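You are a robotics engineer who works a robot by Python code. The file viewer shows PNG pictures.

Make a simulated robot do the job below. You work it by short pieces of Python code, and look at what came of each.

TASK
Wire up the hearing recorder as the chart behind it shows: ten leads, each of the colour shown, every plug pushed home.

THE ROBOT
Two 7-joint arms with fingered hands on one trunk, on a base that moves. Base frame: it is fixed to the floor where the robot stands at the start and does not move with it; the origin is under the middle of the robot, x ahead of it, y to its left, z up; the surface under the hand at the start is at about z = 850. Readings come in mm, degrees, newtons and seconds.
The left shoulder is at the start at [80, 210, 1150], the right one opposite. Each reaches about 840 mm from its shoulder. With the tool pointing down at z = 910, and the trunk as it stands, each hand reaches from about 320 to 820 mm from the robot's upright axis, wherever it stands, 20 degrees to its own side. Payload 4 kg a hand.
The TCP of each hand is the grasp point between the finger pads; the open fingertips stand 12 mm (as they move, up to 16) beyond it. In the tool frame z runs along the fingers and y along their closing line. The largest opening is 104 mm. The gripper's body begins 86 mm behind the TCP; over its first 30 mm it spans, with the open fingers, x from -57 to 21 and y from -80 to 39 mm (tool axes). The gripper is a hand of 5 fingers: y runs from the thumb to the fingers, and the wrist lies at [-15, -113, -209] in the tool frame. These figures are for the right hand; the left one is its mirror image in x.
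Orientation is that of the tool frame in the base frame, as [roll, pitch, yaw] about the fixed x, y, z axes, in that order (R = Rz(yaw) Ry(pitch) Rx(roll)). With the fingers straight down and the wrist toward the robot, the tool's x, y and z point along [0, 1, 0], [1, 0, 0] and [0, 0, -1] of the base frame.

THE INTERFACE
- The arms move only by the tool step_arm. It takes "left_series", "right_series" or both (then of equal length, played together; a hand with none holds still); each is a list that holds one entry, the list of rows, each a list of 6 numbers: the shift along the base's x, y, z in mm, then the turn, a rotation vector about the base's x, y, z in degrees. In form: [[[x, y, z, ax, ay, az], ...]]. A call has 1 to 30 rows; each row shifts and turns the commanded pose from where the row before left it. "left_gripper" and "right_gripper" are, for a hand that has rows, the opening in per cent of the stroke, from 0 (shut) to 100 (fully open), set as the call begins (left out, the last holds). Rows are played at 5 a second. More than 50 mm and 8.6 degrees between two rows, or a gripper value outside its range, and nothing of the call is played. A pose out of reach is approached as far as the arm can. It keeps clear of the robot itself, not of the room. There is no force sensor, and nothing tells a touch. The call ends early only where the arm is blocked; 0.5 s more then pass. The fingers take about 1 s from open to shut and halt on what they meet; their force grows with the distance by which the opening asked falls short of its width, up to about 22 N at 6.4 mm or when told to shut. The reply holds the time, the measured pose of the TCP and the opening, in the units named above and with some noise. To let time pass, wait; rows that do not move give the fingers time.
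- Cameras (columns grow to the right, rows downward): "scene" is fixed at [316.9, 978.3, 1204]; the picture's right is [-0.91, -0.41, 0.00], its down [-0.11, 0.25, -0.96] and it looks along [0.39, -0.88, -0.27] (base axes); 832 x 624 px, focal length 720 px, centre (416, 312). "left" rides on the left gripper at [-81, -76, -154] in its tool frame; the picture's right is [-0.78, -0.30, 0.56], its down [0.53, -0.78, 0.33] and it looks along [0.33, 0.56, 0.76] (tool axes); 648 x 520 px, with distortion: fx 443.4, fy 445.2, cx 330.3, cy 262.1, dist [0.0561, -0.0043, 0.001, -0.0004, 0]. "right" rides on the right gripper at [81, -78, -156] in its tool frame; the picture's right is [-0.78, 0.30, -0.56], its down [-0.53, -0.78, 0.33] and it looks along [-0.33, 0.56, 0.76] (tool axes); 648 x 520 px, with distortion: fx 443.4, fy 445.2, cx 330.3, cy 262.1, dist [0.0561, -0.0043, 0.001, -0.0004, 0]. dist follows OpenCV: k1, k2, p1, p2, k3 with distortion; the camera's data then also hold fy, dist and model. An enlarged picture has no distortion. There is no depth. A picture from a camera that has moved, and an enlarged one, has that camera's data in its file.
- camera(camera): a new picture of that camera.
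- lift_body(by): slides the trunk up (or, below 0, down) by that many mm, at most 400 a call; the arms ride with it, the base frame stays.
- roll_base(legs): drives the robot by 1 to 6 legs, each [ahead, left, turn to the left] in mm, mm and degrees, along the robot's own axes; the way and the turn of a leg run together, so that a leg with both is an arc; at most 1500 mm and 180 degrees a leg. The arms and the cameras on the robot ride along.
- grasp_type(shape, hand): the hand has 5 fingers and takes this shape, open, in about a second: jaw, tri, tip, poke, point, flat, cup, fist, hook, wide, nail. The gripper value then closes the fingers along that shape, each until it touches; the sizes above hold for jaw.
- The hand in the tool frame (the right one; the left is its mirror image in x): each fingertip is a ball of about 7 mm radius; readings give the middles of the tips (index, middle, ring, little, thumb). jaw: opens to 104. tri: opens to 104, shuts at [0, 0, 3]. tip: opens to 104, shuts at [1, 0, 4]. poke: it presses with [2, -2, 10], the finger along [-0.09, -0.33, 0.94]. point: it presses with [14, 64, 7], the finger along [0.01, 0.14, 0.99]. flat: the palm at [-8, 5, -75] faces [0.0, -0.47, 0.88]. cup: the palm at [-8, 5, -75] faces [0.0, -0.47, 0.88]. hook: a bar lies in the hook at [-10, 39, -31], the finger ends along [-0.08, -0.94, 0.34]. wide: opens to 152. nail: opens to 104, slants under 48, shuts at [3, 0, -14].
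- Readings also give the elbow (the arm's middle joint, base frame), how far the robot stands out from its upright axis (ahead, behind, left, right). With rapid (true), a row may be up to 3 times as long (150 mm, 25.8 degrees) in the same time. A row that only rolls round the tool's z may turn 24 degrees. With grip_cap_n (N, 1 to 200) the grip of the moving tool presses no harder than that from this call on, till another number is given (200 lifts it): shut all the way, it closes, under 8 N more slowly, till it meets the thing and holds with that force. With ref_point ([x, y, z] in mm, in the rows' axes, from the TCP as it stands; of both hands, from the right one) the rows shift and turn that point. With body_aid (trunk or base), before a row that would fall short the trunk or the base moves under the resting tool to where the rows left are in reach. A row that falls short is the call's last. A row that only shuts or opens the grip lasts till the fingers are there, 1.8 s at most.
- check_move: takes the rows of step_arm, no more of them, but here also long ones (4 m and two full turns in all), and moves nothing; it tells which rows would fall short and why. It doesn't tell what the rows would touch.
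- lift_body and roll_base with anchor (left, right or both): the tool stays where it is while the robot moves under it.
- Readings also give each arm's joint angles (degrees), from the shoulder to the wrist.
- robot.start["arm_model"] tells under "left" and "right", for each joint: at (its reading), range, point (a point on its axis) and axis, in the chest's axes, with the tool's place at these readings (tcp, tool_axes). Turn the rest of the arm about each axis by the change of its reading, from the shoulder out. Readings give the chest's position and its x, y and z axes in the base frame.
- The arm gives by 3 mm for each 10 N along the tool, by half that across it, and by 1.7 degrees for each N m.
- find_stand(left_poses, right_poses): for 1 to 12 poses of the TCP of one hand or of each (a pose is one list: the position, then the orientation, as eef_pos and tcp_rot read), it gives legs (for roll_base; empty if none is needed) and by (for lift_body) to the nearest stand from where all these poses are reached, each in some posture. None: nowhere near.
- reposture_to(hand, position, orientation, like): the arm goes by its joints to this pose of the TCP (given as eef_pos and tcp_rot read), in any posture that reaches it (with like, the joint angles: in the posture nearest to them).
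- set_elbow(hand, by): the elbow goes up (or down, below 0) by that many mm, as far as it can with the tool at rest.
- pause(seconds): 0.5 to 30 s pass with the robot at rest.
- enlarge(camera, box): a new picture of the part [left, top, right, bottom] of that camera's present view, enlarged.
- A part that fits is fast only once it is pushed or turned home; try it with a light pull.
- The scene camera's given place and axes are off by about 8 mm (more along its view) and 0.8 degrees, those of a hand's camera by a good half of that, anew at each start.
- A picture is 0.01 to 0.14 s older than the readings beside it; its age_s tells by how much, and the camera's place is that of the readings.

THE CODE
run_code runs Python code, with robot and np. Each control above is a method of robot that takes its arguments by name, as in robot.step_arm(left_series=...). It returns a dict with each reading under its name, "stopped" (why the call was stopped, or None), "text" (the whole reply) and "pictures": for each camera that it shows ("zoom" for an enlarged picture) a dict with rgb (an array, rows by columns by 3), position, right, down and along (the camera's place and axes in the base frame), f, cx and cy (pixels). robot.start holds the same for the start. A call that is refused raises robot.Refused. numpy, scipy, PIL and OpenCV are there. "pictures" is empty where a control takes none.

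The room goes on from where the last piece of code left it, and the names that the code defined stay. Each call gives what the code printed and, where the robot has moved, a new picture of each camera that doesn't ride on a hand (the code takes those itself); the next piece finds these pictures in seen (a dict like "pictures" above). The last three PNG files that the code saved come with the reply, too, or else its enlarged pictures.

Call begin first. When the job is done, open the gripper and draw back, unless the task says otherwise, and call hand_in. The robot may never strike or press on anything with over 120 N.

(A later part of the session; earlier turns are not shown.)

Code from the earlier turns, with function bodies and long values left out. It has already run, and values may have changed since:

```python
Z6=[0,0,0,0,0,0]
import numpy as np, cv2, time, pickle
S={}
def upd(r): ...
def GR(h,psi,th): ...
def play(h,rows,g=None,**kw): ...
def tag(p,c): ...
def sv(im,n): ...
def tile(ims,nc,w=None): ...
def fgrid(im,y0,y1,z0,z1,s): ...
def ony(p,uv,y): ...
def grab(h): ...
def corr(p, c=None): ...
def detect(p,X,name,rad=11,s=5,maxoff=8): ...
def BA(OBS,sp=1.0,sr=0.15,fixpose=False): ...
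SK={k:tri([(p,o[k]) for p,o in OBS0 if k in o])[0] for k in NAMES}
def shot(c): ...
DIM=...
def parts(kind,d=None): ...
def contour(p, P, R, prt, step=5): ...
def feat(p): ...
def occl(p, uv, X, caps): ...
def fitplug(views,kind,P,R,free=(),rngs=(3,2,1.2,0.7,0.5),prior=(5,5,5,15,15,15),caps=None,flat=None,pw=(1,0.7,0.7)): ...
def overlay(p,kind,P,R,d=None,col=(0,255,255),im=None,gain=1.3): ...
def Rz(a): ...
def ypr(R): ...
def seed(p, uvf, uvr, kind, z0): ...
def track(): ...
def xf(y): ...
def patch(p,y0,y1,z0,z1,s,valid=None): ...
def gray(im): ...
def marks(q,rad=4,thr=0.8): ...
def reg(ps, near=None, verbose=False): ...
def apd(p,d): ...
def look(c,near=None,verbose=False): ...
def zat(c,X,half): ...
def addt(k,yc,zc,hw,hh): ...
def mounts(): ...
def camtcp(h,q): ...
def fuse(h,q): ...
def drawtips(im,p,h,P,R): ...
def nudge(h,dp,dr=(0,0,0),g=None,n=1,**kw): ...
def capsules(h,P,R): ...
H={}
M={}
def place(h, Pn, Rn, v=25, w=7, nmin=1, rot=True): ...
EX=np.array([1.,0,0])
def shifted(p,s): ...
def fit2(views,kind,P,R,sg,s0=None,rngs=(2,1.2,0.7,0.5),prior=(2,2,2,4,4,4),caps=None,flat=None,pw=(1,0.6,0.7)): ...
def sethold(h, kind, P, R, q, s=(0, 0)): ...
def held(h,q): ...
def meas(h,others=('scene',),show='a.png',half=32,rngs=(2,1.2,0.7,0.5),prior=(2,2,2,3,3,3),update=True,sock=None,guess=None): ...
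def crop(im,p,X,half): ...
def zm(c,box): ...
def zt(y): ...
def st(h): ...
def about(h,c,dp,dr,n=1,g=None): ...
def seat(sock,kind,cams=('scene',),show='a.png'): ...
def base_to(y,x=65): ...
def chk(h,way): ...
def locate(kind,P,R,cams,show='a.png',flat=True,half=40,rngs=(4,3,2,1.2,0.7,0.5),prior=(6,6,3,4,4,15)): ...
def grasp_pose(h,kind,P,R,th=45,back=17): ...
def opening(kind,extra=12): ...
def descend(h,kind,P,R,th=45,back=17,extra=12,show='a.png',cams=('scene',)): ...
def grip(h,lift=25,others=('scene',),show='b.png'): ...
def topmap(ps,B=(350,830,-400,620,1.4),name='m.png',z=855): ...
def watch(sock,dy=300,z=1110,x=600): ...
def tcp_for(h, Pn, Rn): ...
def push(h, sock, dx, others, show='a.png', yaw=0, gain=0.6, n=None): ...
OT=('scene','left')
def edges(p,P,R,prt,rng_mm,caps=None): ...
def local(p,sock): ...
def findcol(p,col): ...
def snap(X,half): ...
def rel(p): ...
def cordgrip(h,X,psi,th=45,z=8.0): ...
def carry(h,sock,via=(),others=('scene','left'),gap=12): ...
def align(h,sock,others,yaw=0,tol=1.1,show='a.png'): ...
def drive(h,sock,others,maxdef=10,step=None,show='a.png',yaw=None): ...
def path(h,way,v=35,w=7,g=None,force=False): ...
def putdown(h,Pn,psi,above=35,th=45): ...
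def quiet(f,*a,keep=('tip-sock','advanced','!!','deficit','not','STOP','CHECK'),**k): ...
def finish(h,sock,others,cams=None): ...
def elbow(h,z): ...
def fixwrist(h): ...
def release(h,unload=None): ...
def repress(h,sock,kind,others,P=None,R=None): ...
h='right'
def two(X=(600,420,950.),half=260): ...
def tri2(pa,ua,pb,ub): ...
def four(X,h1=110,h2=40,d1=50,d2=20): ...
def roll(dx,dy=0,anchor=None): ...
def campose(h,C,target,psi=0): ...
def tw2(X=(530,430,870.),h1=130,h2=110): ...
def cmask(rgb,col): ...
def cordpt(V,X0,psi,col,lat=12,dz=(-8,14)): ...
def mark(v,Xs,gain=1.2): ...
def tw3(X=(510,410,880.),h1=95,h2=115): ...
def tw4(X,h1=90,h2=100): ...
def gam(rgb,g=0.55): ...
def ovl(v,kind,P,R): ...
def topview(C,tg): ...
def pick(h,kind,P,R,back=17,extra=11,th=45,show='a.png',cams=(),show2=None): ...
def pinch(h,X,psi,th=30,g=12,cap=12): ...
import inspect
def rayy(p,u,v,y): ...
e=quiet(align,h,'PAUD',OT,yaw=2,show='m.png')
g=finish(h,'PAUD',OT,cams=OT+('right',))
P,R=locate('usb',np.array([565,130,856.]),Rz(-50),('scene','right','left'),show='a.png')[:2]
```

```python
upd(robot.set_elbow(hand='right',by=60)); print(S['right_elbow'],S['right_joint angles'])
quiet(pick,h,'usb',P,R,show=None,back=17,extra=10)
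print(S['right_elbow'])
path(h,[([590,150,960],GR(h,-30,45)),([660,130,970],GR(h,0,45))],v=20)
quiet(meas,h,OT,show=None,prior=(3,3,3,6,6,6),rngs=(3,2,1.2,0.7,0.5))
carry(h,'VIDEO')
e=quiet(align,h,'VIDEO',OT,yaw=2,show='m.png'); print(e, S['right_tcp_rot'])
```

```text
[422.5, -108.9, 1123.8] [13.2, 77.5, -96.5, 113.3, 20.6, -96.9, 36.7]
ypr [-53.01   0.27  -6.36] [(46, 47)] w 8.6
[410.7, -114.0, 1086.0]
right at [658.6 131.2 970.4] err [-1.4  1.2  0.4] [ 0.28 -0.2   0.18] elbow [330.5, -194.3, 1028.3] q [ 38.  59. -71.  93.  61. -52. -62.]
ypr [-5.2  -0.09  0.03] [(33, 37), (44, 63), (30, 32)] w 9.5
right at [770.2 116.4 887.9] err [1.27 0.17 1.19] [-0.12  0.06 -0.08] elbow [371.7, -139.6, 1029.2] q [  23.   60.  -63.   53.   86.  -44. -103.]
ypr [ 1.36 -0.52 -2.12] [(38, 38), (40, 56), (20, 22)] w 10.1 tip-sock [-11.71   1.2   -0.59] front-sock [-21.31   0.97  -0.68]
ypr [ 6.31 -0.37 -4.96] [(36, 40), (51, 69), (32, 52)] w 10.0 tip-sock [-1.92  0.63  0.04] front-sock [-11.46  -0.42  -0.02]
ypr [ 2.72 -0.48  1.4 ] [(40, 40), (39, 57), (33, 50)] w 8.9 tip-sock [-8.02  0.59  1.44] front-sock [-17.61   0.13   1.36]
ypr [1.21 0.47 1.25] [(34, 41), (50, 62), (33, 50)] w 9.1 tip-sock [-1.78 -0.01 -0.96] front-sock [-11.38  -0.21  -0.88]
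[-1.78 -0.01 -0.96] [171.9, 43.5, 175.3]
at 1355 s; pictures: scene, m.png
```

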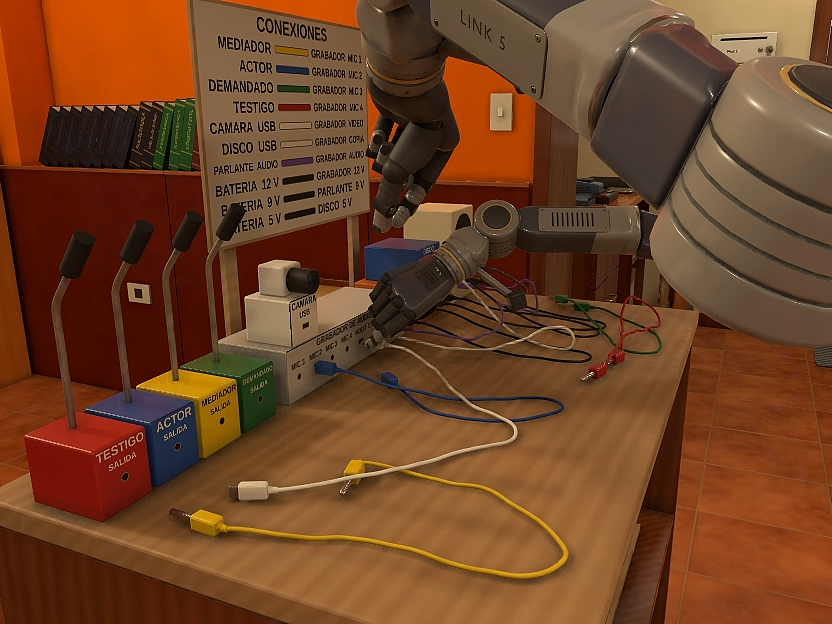

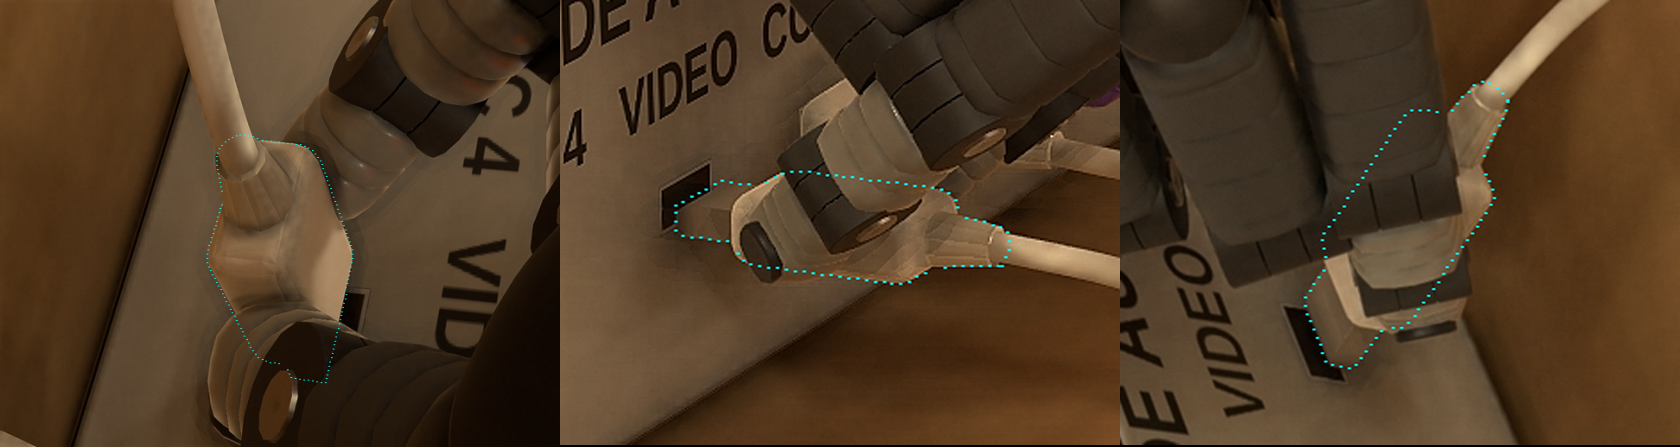

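```python
nudge(h,[0,0,0.9]); quiet(meas,h,OT,sock='VIDEO',show=None)
g=finish(h,'VIDEO',OT,cams=OT+('right',)); print(g)
```

```text
ypr [0.85 0.71 1.77] [(29, 40), (52, 60), (40, 56)] w 9.1 tip-sock [-2.36 -0.52  0.26] front-sock [-11.95  -0.66   0.38]
ypr [-1.99 -0.27  3.72] [(42, 43), (42, 49), (29, 40)] w 9.1 tip-sock [ 0.92 -0.31  0.62] front-sock [-8.68  0.02  0.57] advanced 3.3 of 5.5, deficit 2.2
ypr [-3.88 -2.54  2.41] [(43, 45), (45, 47), (28, 38)] w 8.5 tip-sock [ 2.56 -0.01  0.6 ] front-sock [-7.01  0.64  0.17] advanced 1.7 of 5.5, deficit 6.1
ypr [-0.18 -0.93 -0.92] [(41, 43), (34, 37), (24, 34)] w 9.0 tip-sock [ 8.86 -0.34  0.64] front-sock [-0.74 -0.31  0.48] advanced 6.3 of 5.5, deficit 5.3
ypr [-0.11 -0.67 -1.3 ] [(43, 44), (35, 40), (28, 36)] w 8.5 tip-sock [8.48 0.33 1.04] front-sock [-1.12  0.35  0.93] advanced -0.4 of 2.2, deficit 7.9
ypr [-0.43 -0.75 -1.47] [(44, 44), (33, 37), (25, 35)] w 9.6 tip-sock [8.51 0.29 1.19] front-sock [-1.09  0.36  1.06] advanced 0.0 of 2.6, deficit 10.5
deficit too large, gap 1.089337448848596
Traceback (most recent call last):
  File "code218", line 2, in <module>
    g=finish(h,'VIDEO',OT,cams=OT+('right',)); print(g)
  File "code93", line 18, in finish
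    if not ok: raise RuntimeError('not seated')
               ^^^^^^^^^^^^^^^^^^^^^^^^^^^^^^^^
RuntimeError: not seated
at 1359 s; pictures: scene, b.png
```

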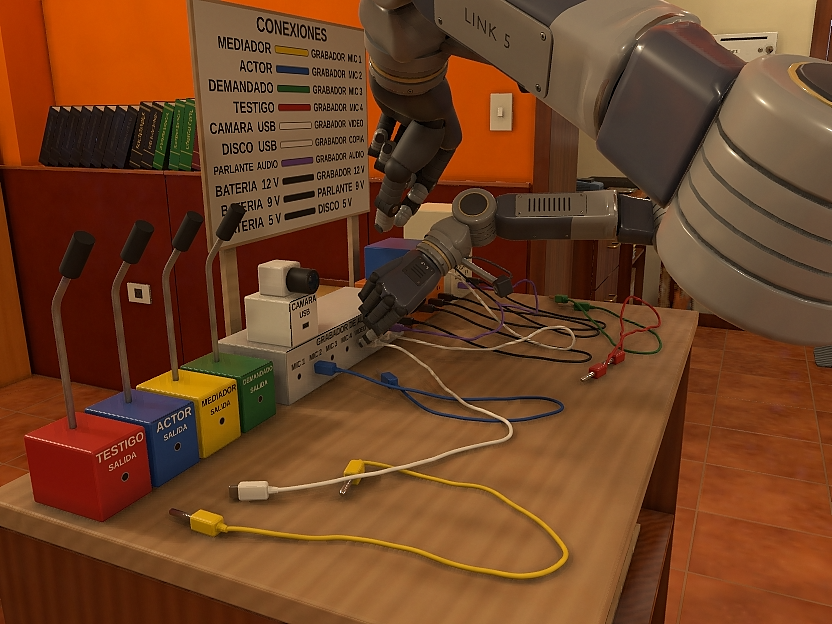

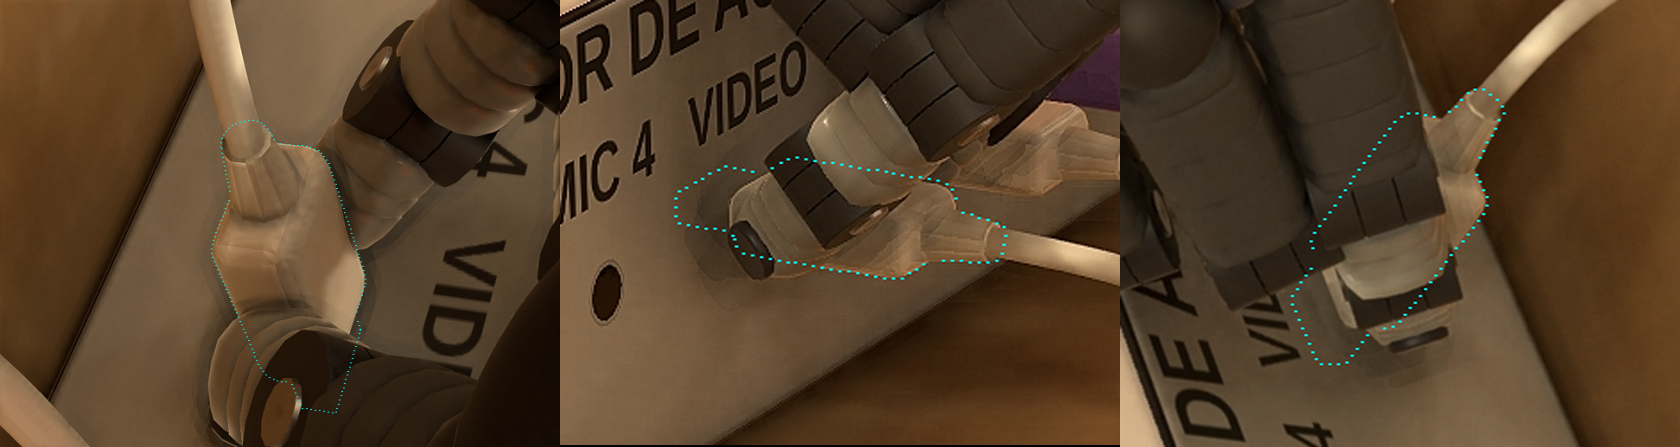

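```python
release(h)
seat('VIDEO','usb',OT+('right',),show='a.png'); seat('COPIA','usb',OT+('right',),show='b.png')
```

```text
VIDEO front-sock [-0.68  0.04  0.4 ] [ 0.45 -0.3   2.32] [(97, 101), (78, 114), (56, 67)] [(8, [-0.53, 0.23]), (6, [-0.17, -0.02]), (3, [-0.06, -0.0])]
COPIA front-sock [-1.11 -0.26  0.38] [ 2.97 -0.11  0.75] [(64, 72), (57, 84), (93, 99)] [(5, [-0.62, 0.25]), (3, [-0.15, 0.03]), (1, [-0.03, -0.04])]
at 1365 s; pictures: scene, a.png, b.png
```

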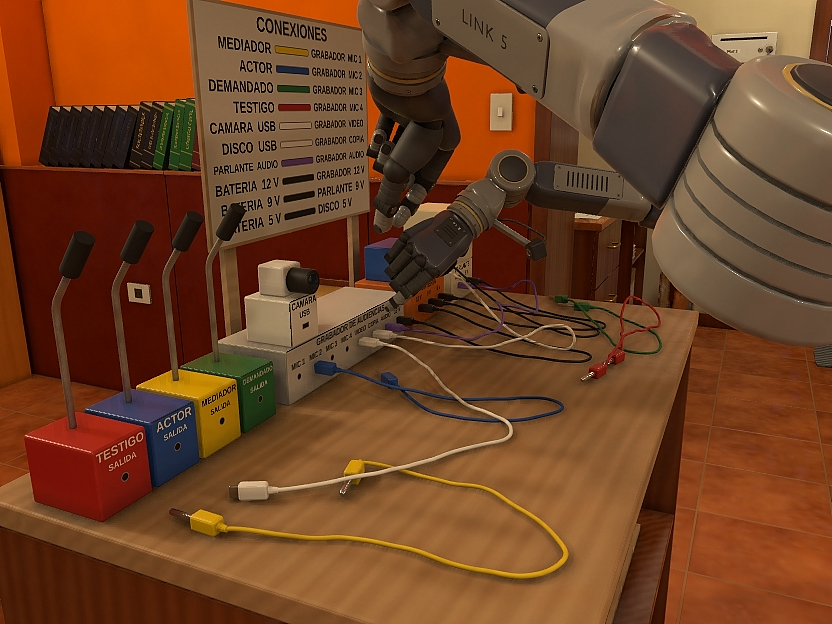

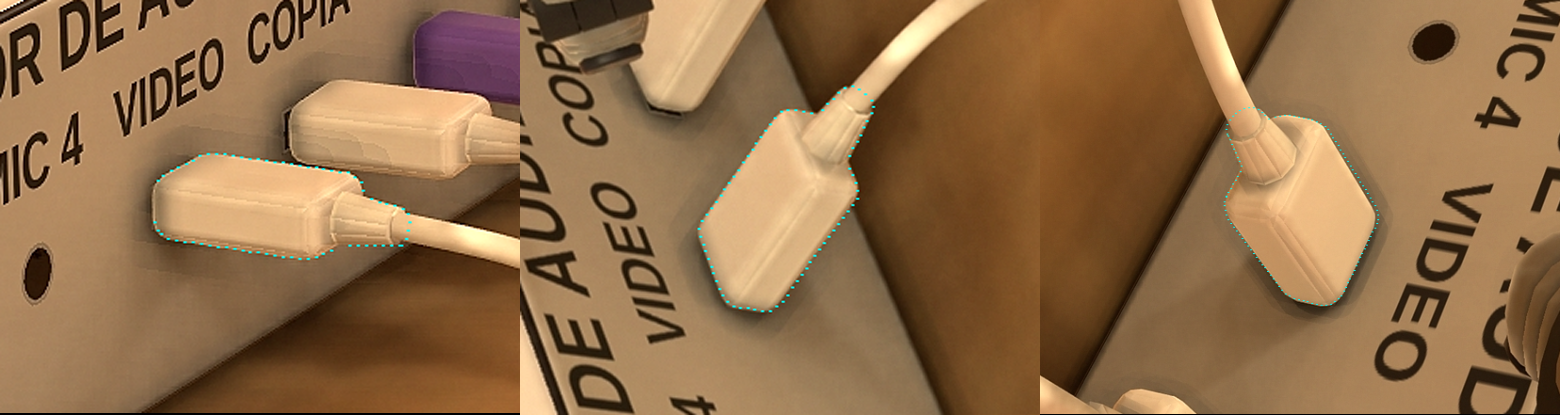

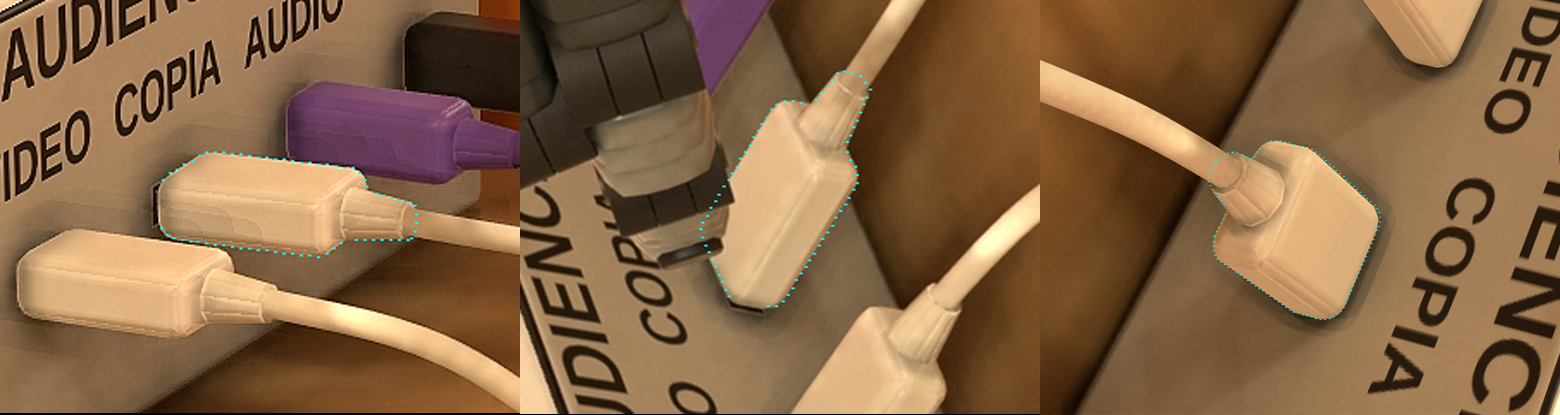

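```python
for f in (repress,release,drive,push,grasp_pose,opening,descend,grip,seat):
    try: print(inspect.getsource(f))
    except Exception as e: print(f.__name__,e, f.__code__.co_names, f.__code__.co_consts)
v=zat('scene',SK['COPIA']-EX*15,45); sv(gam(v['rgb'],0.8),'a.png')
```

```text
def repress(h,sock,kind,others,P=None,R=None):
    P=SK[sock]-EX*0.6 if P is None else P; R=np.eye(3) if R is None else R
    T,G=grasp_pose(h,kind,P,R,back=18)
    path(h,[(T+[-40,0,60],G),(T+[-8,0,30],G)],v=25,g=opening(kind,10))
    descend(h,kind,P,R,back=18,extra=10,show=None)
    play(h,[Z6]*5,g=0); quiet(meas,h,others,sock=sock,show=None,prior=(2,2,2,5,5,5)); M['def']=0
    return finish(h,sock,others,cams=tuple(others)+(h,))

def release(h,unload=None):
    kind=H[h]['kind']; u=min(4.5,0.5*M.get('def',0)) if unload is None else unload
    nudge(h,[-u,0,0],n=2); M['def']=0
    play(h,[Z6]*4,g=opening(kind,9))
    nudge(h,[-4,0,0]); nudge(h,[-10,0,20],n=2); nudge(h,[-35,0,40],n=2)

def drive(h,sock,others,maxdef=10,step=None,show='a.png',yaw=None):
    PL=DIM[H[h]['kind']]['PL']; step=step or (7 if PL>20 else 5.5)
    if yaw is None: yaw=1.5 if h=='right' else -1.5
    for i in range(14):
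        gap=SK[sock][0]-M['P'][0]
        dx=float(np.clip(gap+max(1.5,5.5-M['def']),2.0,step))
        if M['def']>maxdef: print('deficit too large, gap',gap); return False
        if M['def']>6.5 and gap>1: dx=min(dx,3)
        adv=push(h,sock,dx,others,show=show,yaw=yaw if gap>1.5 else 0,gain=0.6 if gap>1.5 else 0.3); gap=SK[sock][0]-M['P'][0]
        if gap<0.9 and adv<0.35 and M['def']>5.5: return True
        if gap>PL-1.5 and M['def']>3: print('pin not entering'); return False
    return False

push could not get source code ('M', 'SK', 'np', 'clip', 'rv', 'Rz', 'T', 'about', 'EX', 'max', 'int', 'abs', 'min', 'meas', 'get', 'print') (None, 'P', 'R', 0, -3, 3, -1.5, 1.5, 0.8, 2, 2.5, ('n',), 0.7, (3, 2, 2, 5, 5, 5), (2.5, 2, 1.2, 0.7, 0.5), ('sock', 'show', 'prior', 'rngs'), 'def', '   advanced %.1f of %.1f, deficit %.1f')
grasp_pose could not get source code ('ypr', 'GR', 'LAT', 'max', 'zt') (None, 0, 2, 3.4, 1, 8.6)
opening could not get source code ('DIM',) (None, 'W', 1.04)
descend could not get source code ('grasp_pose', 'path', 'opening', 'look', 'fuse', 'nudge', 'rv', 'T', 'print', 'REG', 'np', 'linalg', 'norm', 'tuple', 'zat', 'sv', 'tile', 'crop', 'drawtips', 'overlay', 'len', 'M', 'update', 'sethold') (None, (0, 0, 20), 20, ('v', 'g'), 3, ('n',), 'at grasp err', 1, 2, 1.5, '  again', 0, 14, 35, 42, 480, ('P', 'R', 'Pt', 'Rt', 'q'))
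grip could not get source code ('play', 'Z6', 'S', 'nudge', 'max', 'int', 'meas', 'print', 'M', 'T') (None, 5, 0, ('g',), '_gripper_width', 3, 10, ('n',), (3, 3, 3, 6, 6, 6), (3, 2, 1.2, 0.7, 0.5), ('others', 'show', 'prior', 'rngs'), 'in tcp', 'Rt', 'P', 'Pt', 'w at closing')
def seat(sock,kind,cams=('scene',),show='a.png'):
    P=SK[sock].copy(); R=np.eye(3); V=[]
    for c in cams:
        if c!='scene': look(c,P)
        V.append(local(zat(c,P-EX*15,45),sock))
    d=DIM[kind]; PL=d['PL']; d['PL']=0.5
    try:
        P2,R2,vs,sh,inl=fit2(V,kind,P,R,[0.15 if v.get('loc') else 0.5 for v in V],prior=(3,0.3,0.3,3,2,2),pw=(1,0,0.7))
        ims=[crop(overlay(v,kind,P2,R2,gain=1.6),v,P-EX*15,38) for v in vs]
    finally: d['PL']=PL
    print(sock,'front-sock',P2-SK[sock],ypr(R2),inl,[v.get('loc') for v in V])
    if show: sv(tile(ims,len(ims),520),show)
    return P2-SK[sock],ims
at 1365 s; pictures: a.png
```

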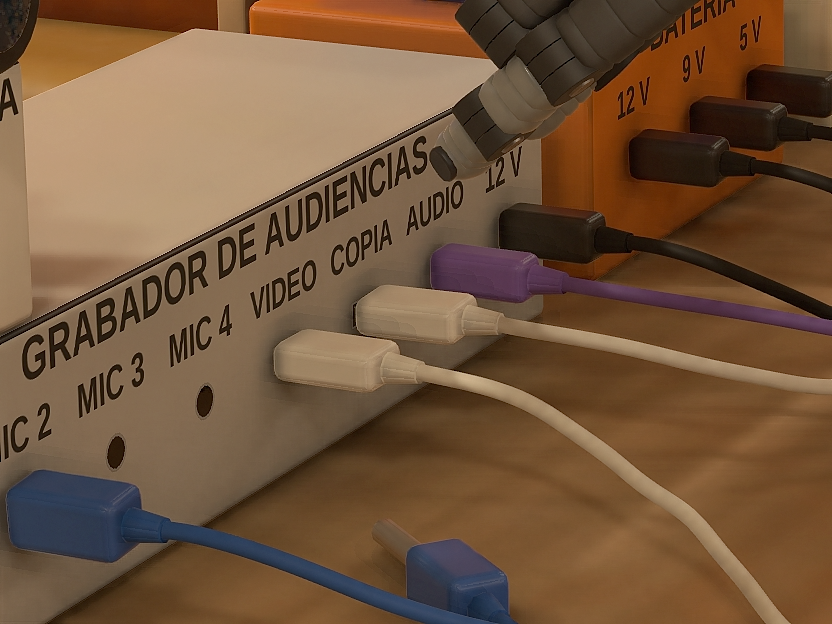

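```python
def tailpress(sock,kind,P=None,R=None,dx=6,hh='right',others=OT):
    P=SK[sock]-EX*0.6 if P is None else P; R=np.eye(3) if R is None else R
    X=P-R[:,0]*(DIM[kind]['L']+7.0)
    G=GR(hh,0,45); T=X-G[:,2]*3.6+G[:,1]*0.8
    path(hh,[(T+[-25,0,50],G),(T+[-6,0,22],G)],v=20,g=13)
    q=look(hh,T); Pt,Rt=fuse(hh,q); nudge(hh,T-Pt,n=4)
    q=look(hh,T); Pt,Rt=fuse(hh,q); print('err',Pt-T)
    if np.linalg.norm(Pt-T)>1: nudge(hh,T-Pt)
    play(hh,[Z6]*5,g=0,grip_cap_n=200); print('w',S[hh+'_gripper_width'])
    V=[zat(c,X,35) for c in others]; sv(tile([v['rgb'] for v in V],len(V),520),'m.png')
    return T,G
T,G=tailpress('COPIA','usb',SK['COPIA']+[-1.1,-0.26,0.3],Rz(3))
```

```text
right at [764.3  74.6 907. ] err [0.12 1.58 0.63] [ 0.07 -0.   -0.13] elbow [355.3, -171.9, 1034.0] q [ 30.  61. -66.  61.  82. -44. -94.]
err [0.72 0.34 1.1 ]
w 2.8
at 1370 s; pictures: scene, m.png
```

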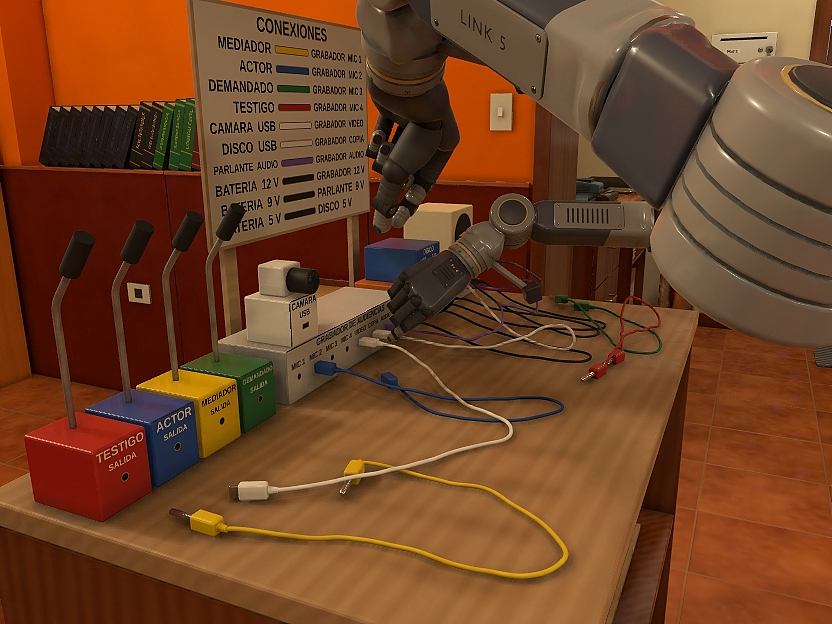

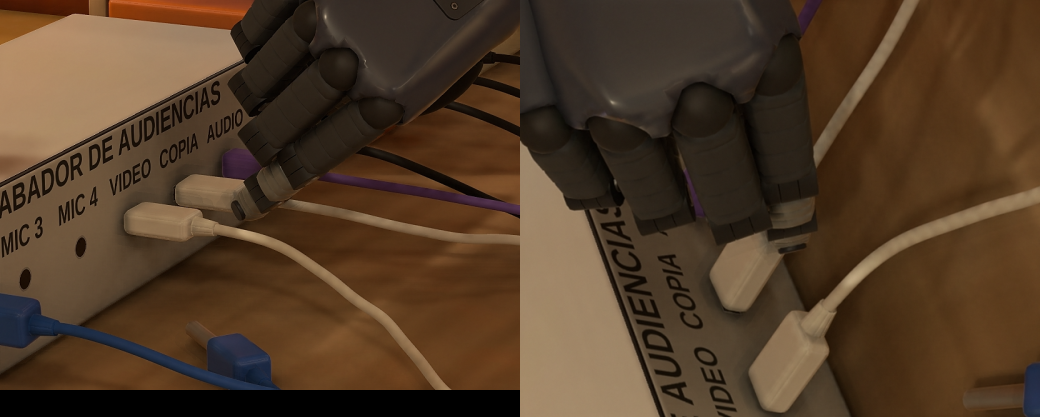

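```python
for d in ([2.5,1.0,0],[2.5,0.6,0],[2,0,0]):
    nudge(h,d,n=2); seat('COPIA','usb',OT,show=None)
nudge(h,[-4,0,0],n=2); play(h,[Z6]*4,g=13); nudge(h,[-4,0,0]); nudge(h,[-10,0,20],n=2); nudge(h,[-35,0,40],n=2)
seat('COPIA','usb',OT+('right',),show='a.png'); seat('VIDEO','usb',OT+('right',),show='b.png')
```

```text
COPIA front-sock [-1.16 -0.07  0.27] [-0.28 -0.96  0.65] [(54, 66), (38, 52)] [(6, [-0.58, 0.25]), (5, [-0.18, 0.03])]
COPIA front-sock [-1.16  0.43  0.47] [ 0.87 -3.1   2.4 ] [(52, 60), (52, 58)] [(5, [-0.61, 0.24]), (4, [-0.18, -0.01])]
COPIA front-sock [-1.08  0.5   0.51] [ 1.22 -3.24  2.68] [(54, 65), (59, 68)] [(5, [-0.61, 0.25]), (4, [-0.13, -0.03])]
COPIA front-sock [-0.79 -0.11  0.27] [ 0.85 -0.73  0.22] [(82, 88), (63, 104), (70, 74)] [(6, [-0.58, 0.25]), (6, [-0.17, 0.01]), (1, [-0.02, -0.02])]
VIDEO front-sock [-0.56 -0.07  0.29] [ 0.37 -0.17  2.19] [(95, 102), (75, 104), (66, 89)] [(8, [-0.53, 0.24]), (8, [-0.18, -0.01]), (3, [-0.06, 0.02])]
at 1378 s; pictures: scene, a.png, b.png
```

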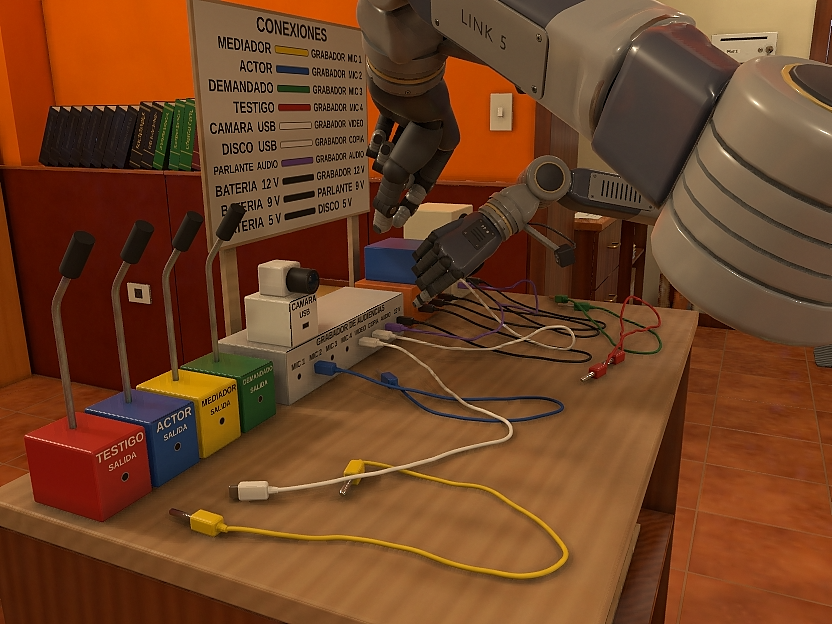

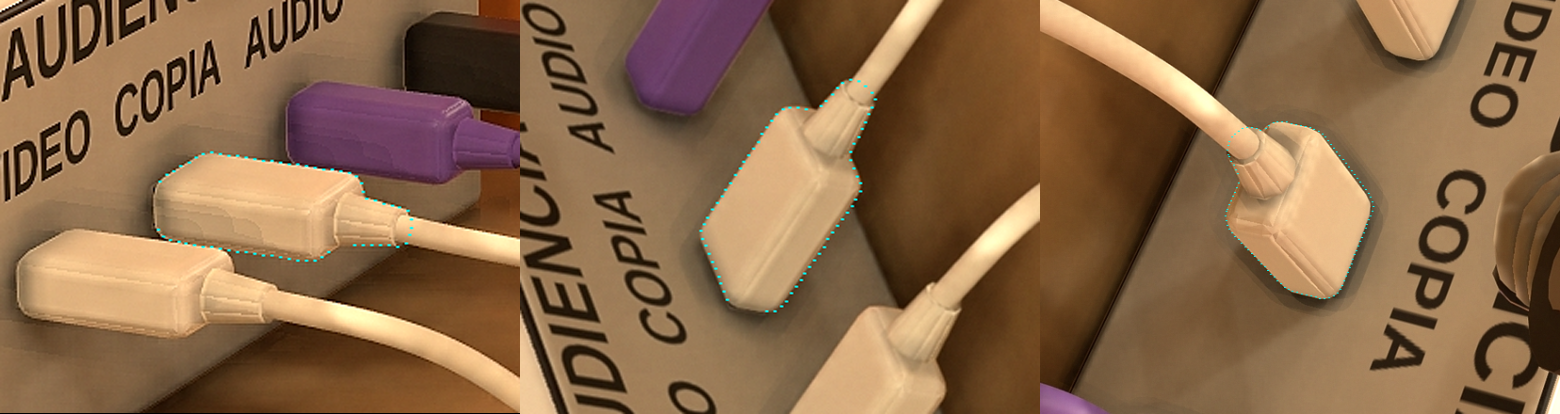

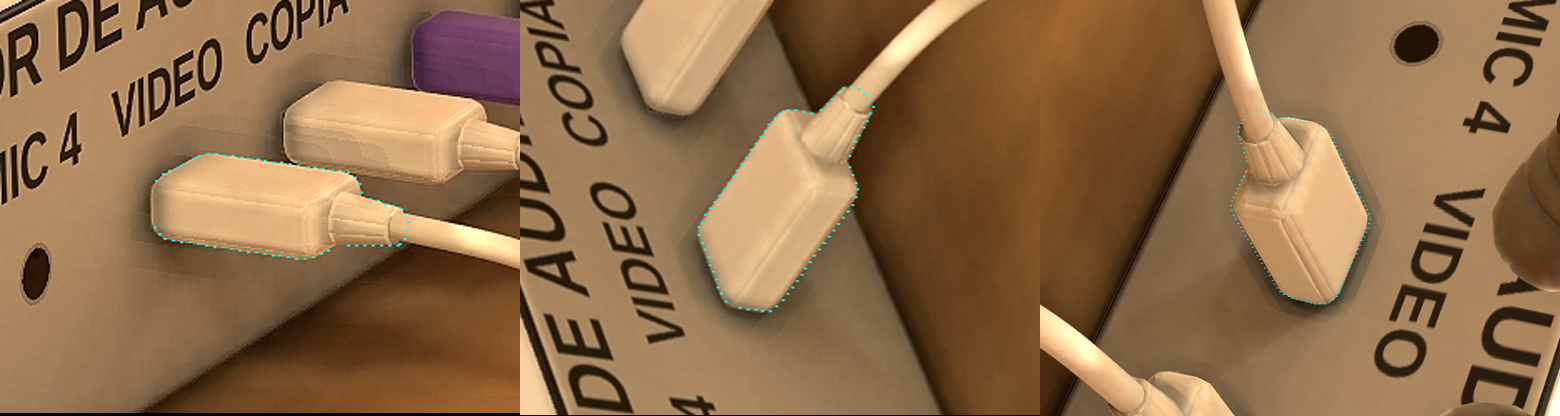

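```python
import io,contextlib
def seat2(sock,kind,cams):
    P=SK[sock].copy(); R=np.eye(3); V=[]
    for c in cams:
        if c!='scene': look(c,P)
        V.append(local(zat(c,P-EX*15,45),sock))
    d=DIM[kind]; PL=d['PL']; d['PL']=0.5
    try: P2,R2,vs,sh,inl=fit2(V,kind,P,R,[0.15 if v.get('loc') else 0.5 for v in V],prior=(3,0.3,0.3,3,2,2),pw=(1,0,0.7))
    finally: d['PL']=PL
    return P2-SK[sock],ypr(R2)
def tp(sock,kind,others=OT,steps=(2.5,2,2,1.5,0.5)):
    e,a=seat2(sock,kind,others)
    T,G=quiet(tailpress,sock,kind,SK[sock]+e*[1,0,0],Rz(a[0]),others=others)
    for dx in steps:
        e,a=seat2(sock,kind,others); print('  ',e,a)
        nudge(h,[dx,np.clip(a[0]*0.5,-1,1),np.clip(0.25*dx-a[1]*0.55,-1.5,2)],n=2)
    e,a=seat2(sock,kind,others); print('  ',e,a)
    nudge(h,[-4,0,-1],n=2); play(h,[Z6]*4,g=13); nudge(h,[-4,0,0]); nudge(h,[-10,0,20],n=2); nudge(h,[-35,0,40],n=2)
    return seat(sock,kind,tuple(others)+('right',),show='a.png')[0]
tp('COPIA','usb')
```

```text
[-0.72  0.1   0.29] [ 1.08 -0.53  0.41]
   [-0.63  0.04  0.23] [ 0.24 -0.55  0.36]
   [-0.57 -0.12  0.23] [-0.45 -0.44  0.05]
   [-0.56 -0.07  0.24] [-0.27 -0.54  0.08]
   [-0.55 -0.07  0.23] [-0.19 -0.51  0.23]
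   [-0.46 -0.06  0.24] [ 0.24 -0.05  0.07]
COPIA front-sock [-0.91 -0.14  0.33] [0.52 0.72 0.5 ] [(67, 82), (65, 89), (68, 71)] [(6, [-0.58, 0.25]), (6, [-0.19, -0.02]), (1, [-0.03, -0.02])]
at 1392 s; pictures: scene, m.png, a.png
```

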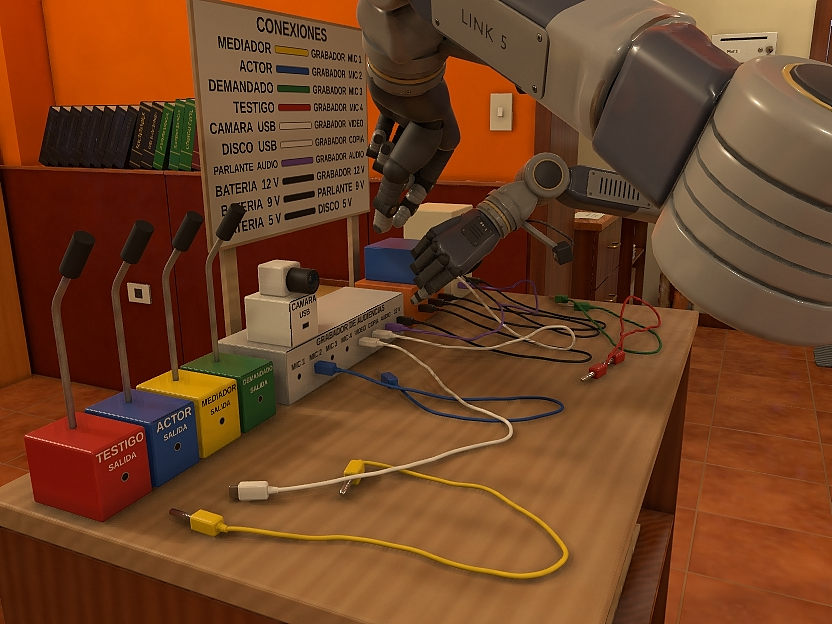

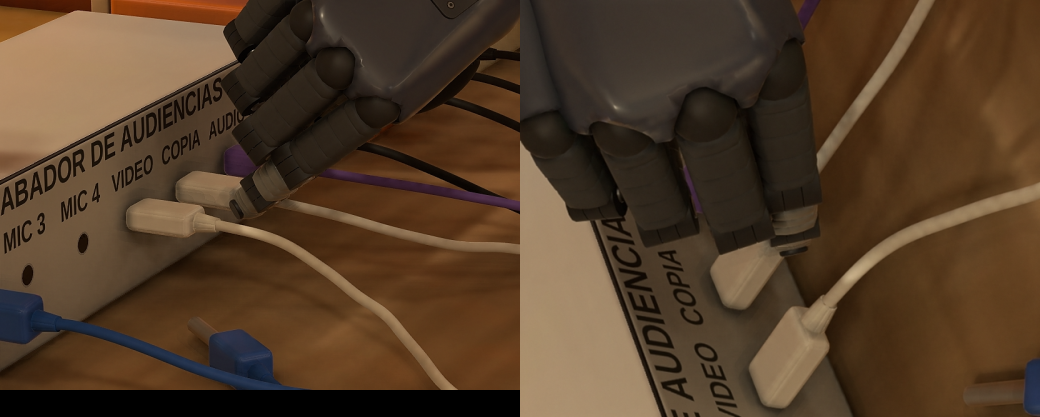

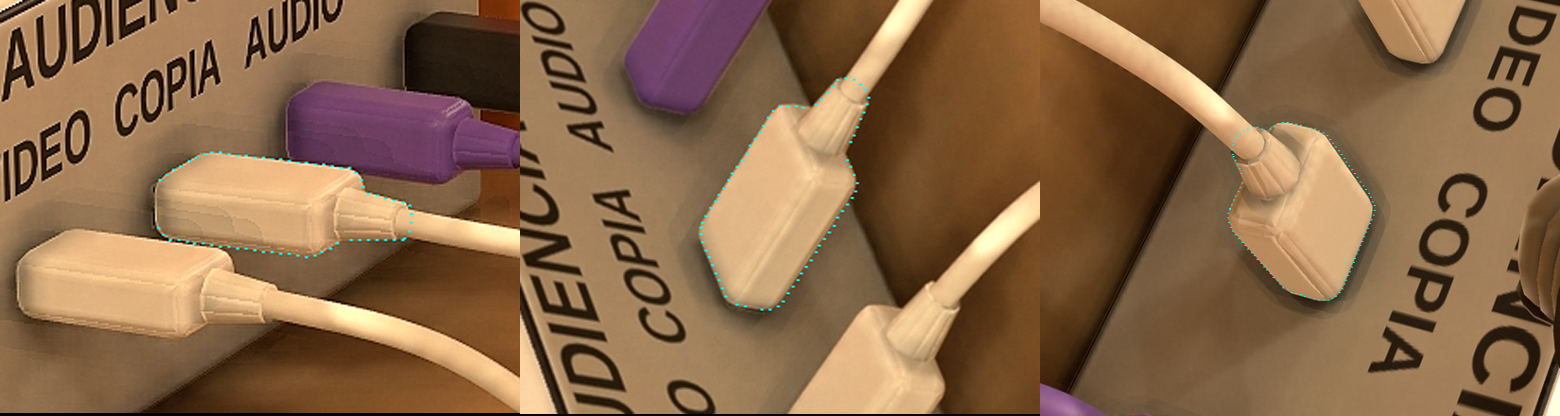

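```python
def tp(sock,kind,others=OT,steps=(2.5,2,1.5,0.5)):
    e,a=seat2(sock,kind,others)
    T,G=quiet(tailpress,sock,kind,SK[sock]+e*[1,0,0],Rz(a[0]),others=others)
    for dx in steps:
        e,a=seat2(sock,kind,others); print('  ',e,a)
        nudge(h,[dx,np.clip(a[0]*0.5,-1,1),np.clip(0.22*dx-a[1]*0.55,-1.5,2)],n=2)
    e,a=seat2(sock,kind,others); print('  ',e,a)
    play(h,[Z6]*4,g=12); e,a=seat2(sock,kind,others); print('  open',e,a)
    nudge(h,[-9,0,0],n=3); nudge(h,[-10,0,20],n=2); nudge(h,[-35,0,40],n=2)
    return seat(sock,kind,tuple(others)+('right',),show='a.png')[0]
tp('COPIA','usb')
```

```text
[-0.84 -0.03  0.24] [ 1.63  1.03 -0.1 ]
   [-0.5  -0.08  0.18] [0.19 1.08 1.83]
   [-0.46 -0.    0.18] [0.14 0.5  2.5 ]
   [-0.27 -0.35  0.  ] [-1.33  0.96  1.34]
   [-0.4  -0.15  0.1 ] [-0.48  0.54  2.12]
  open [-0.59 -0.76  0.21] [-1.64  0.08 -0.39]
COPIA front-sock [-1.02 -0.16  0.29] [ 1.99 -0.28  0.76] [(83, 91), (46, 83), (63, 73)] [(6, [-0.58, 0.25]), (6, [-0.2, -0.01]), (1, [-0.03, -0.01])]
at 1405 s; pictures: scene, m.png, a.png
```

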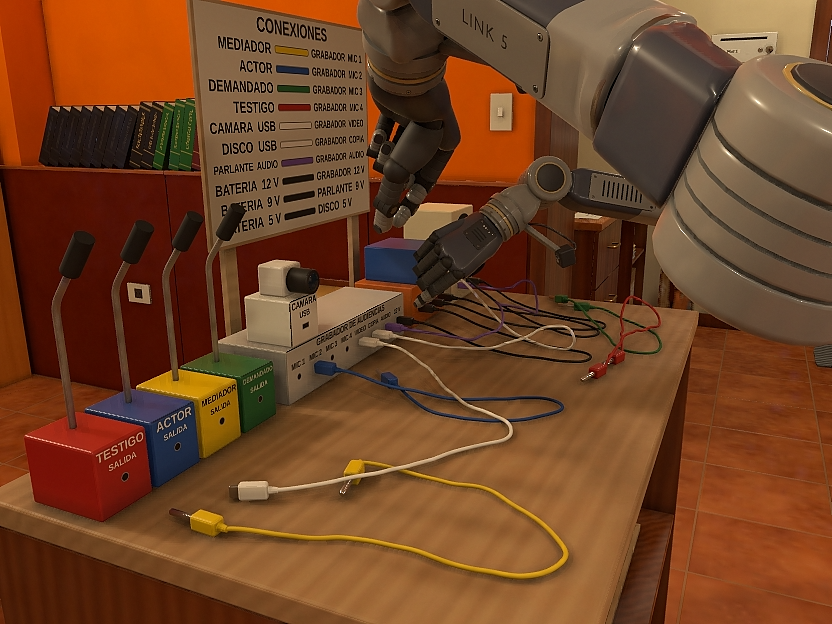

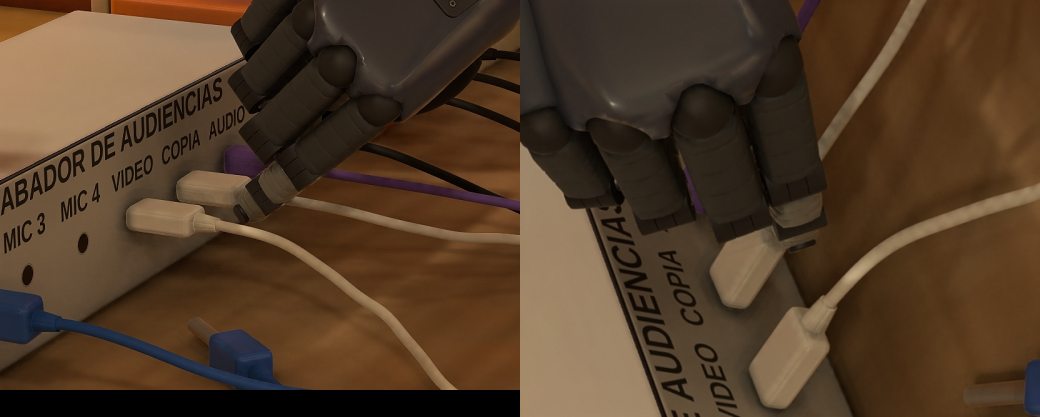

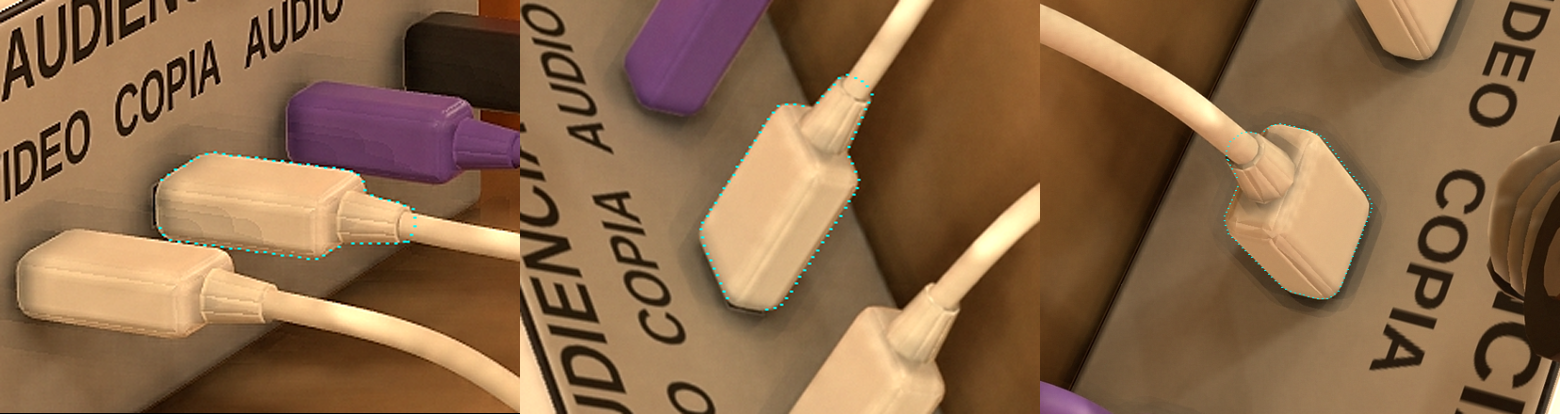

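```python
def repress2(sock,kind,others=OT,extra=6.5):
    e,a=seat2(sock,kind,others); P=SK[sock]+e*[1,0,0]; R=Rz(a[0]*0.5)
    T,G=grasp_pose(h,kind,P,R,back=19)
    path(h,[(T+[-40,0,60],G),(T+[-8,0,30],G)],v=25,g=opening(kind,extra))
    descend(h,kind,P,R,back=19,extra=extra,show='m.png',cams=others)
    return P,R
P,R=quiet(repress2,'COPIA','usb')
```

```text
at 1408 s; pictures: scene, m.png
```

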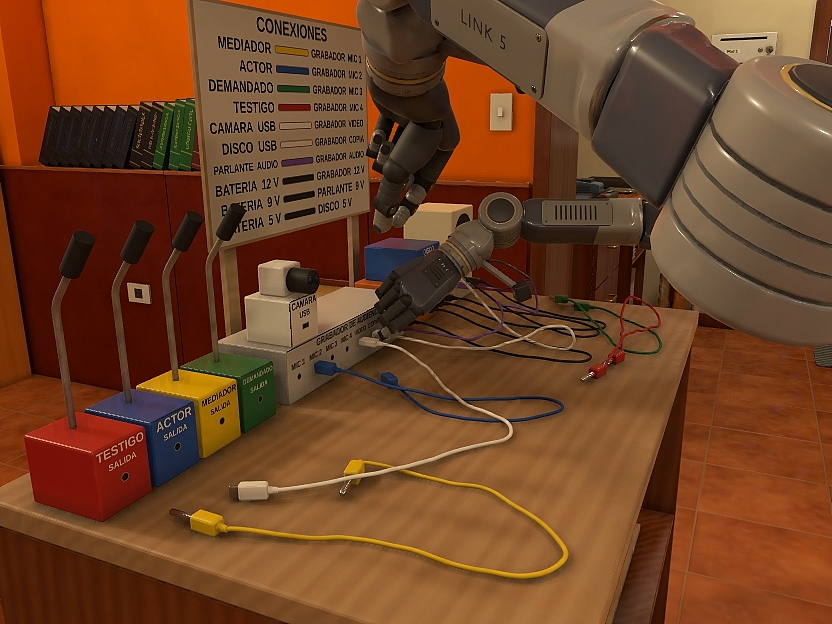

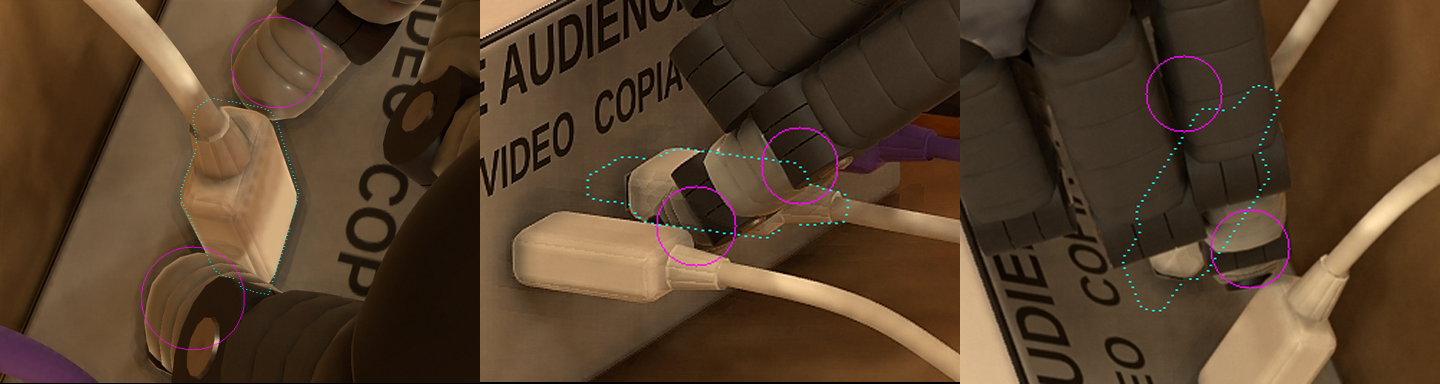

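```python
def release(h,unload=None,extra=7):
    kind=H[h]['kind']; u=min(4.0,0.45*M.get('def',0)) if unload is None else unload
    nudge(h,[-u,0,0],n=2); M['def']=0
    play(h,[Z6]*4,g=opening(kind,extra))
    nudge(h,[-4,0,0]); nudge(h,[-10,0,20],n=2); nudge(h,[-35,0,40],n=2)
play(h,[Z6]*5,g=0); quiet(meas,h,OT,sock='COPIA',show=None,prior=(2,2,2,5,5,5)); M['def']=0
ok=quiet(drive,h,'COPIA',OT,show='b.png',yaw=0); print(ok)
release(h)
seat('COPIA','usb',OT+('right',),show='a.png'); seat('VIDEO','usb',OT+('right',),show=None); seat('AUDIO','mini',OT+('right',),show=None);
```

```text
ypr [ 1.34 -0.56 -1.76] [(35, 35), (30, 34), (10, 14)] w 10.4 tip-sock [ 8.91 -0.15  0.38] front-sock [-0.68 -0.37  0.28]
ypr [-0.92 -2.21  1.03] [(33, 34), (29, 31), (11, 16)] w 10.5 tip-sock [ 8.93 -0.26  0.58] front-sock [-0.66 -0.1   0.21] advanced 0.0 of 5.5, deficit 5.5
ypr [-0.56 -3.21  1.49] [(34, 37), (25, 31), (14, 17)] w 10.9 tip-sock [8.77 0.11 0.77] front-sock [-0.82  0.2   0.24] advanced -0.2 of 2.2, deficit 7.8
True
COPIA front-sock [-0.76  0.06  0.21] [ 0.05 -2.12  1.34] [(79, 93), (85, 108), (78, 93)] [(6, [-0.58, 0.25]), (6, [-0.18, -0.02]), (1, [-0.0, -0.03])]
VIDEO front-sock [-0.8  -0.1   0.29] [-0.17 -2.14  2.51] [(101, 105), (45, 59), (62, 75)] [(8, [-0.53, 0.23]), (8, [-0.19, -0.05]), (3, [-0.03, -0.0])]
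AUDIO front-sock [-0.42 -0.24  0.15] [-0.2   0.6  -0.18] [(93, 101), (60, 85), (70, 72)] [(5, [-0.56, 0.26]), (4, [-0.19, -0.03]), (1, [-0.0, -0.03])]
at 1416 s; pictures: scene, b.png, a.png
```

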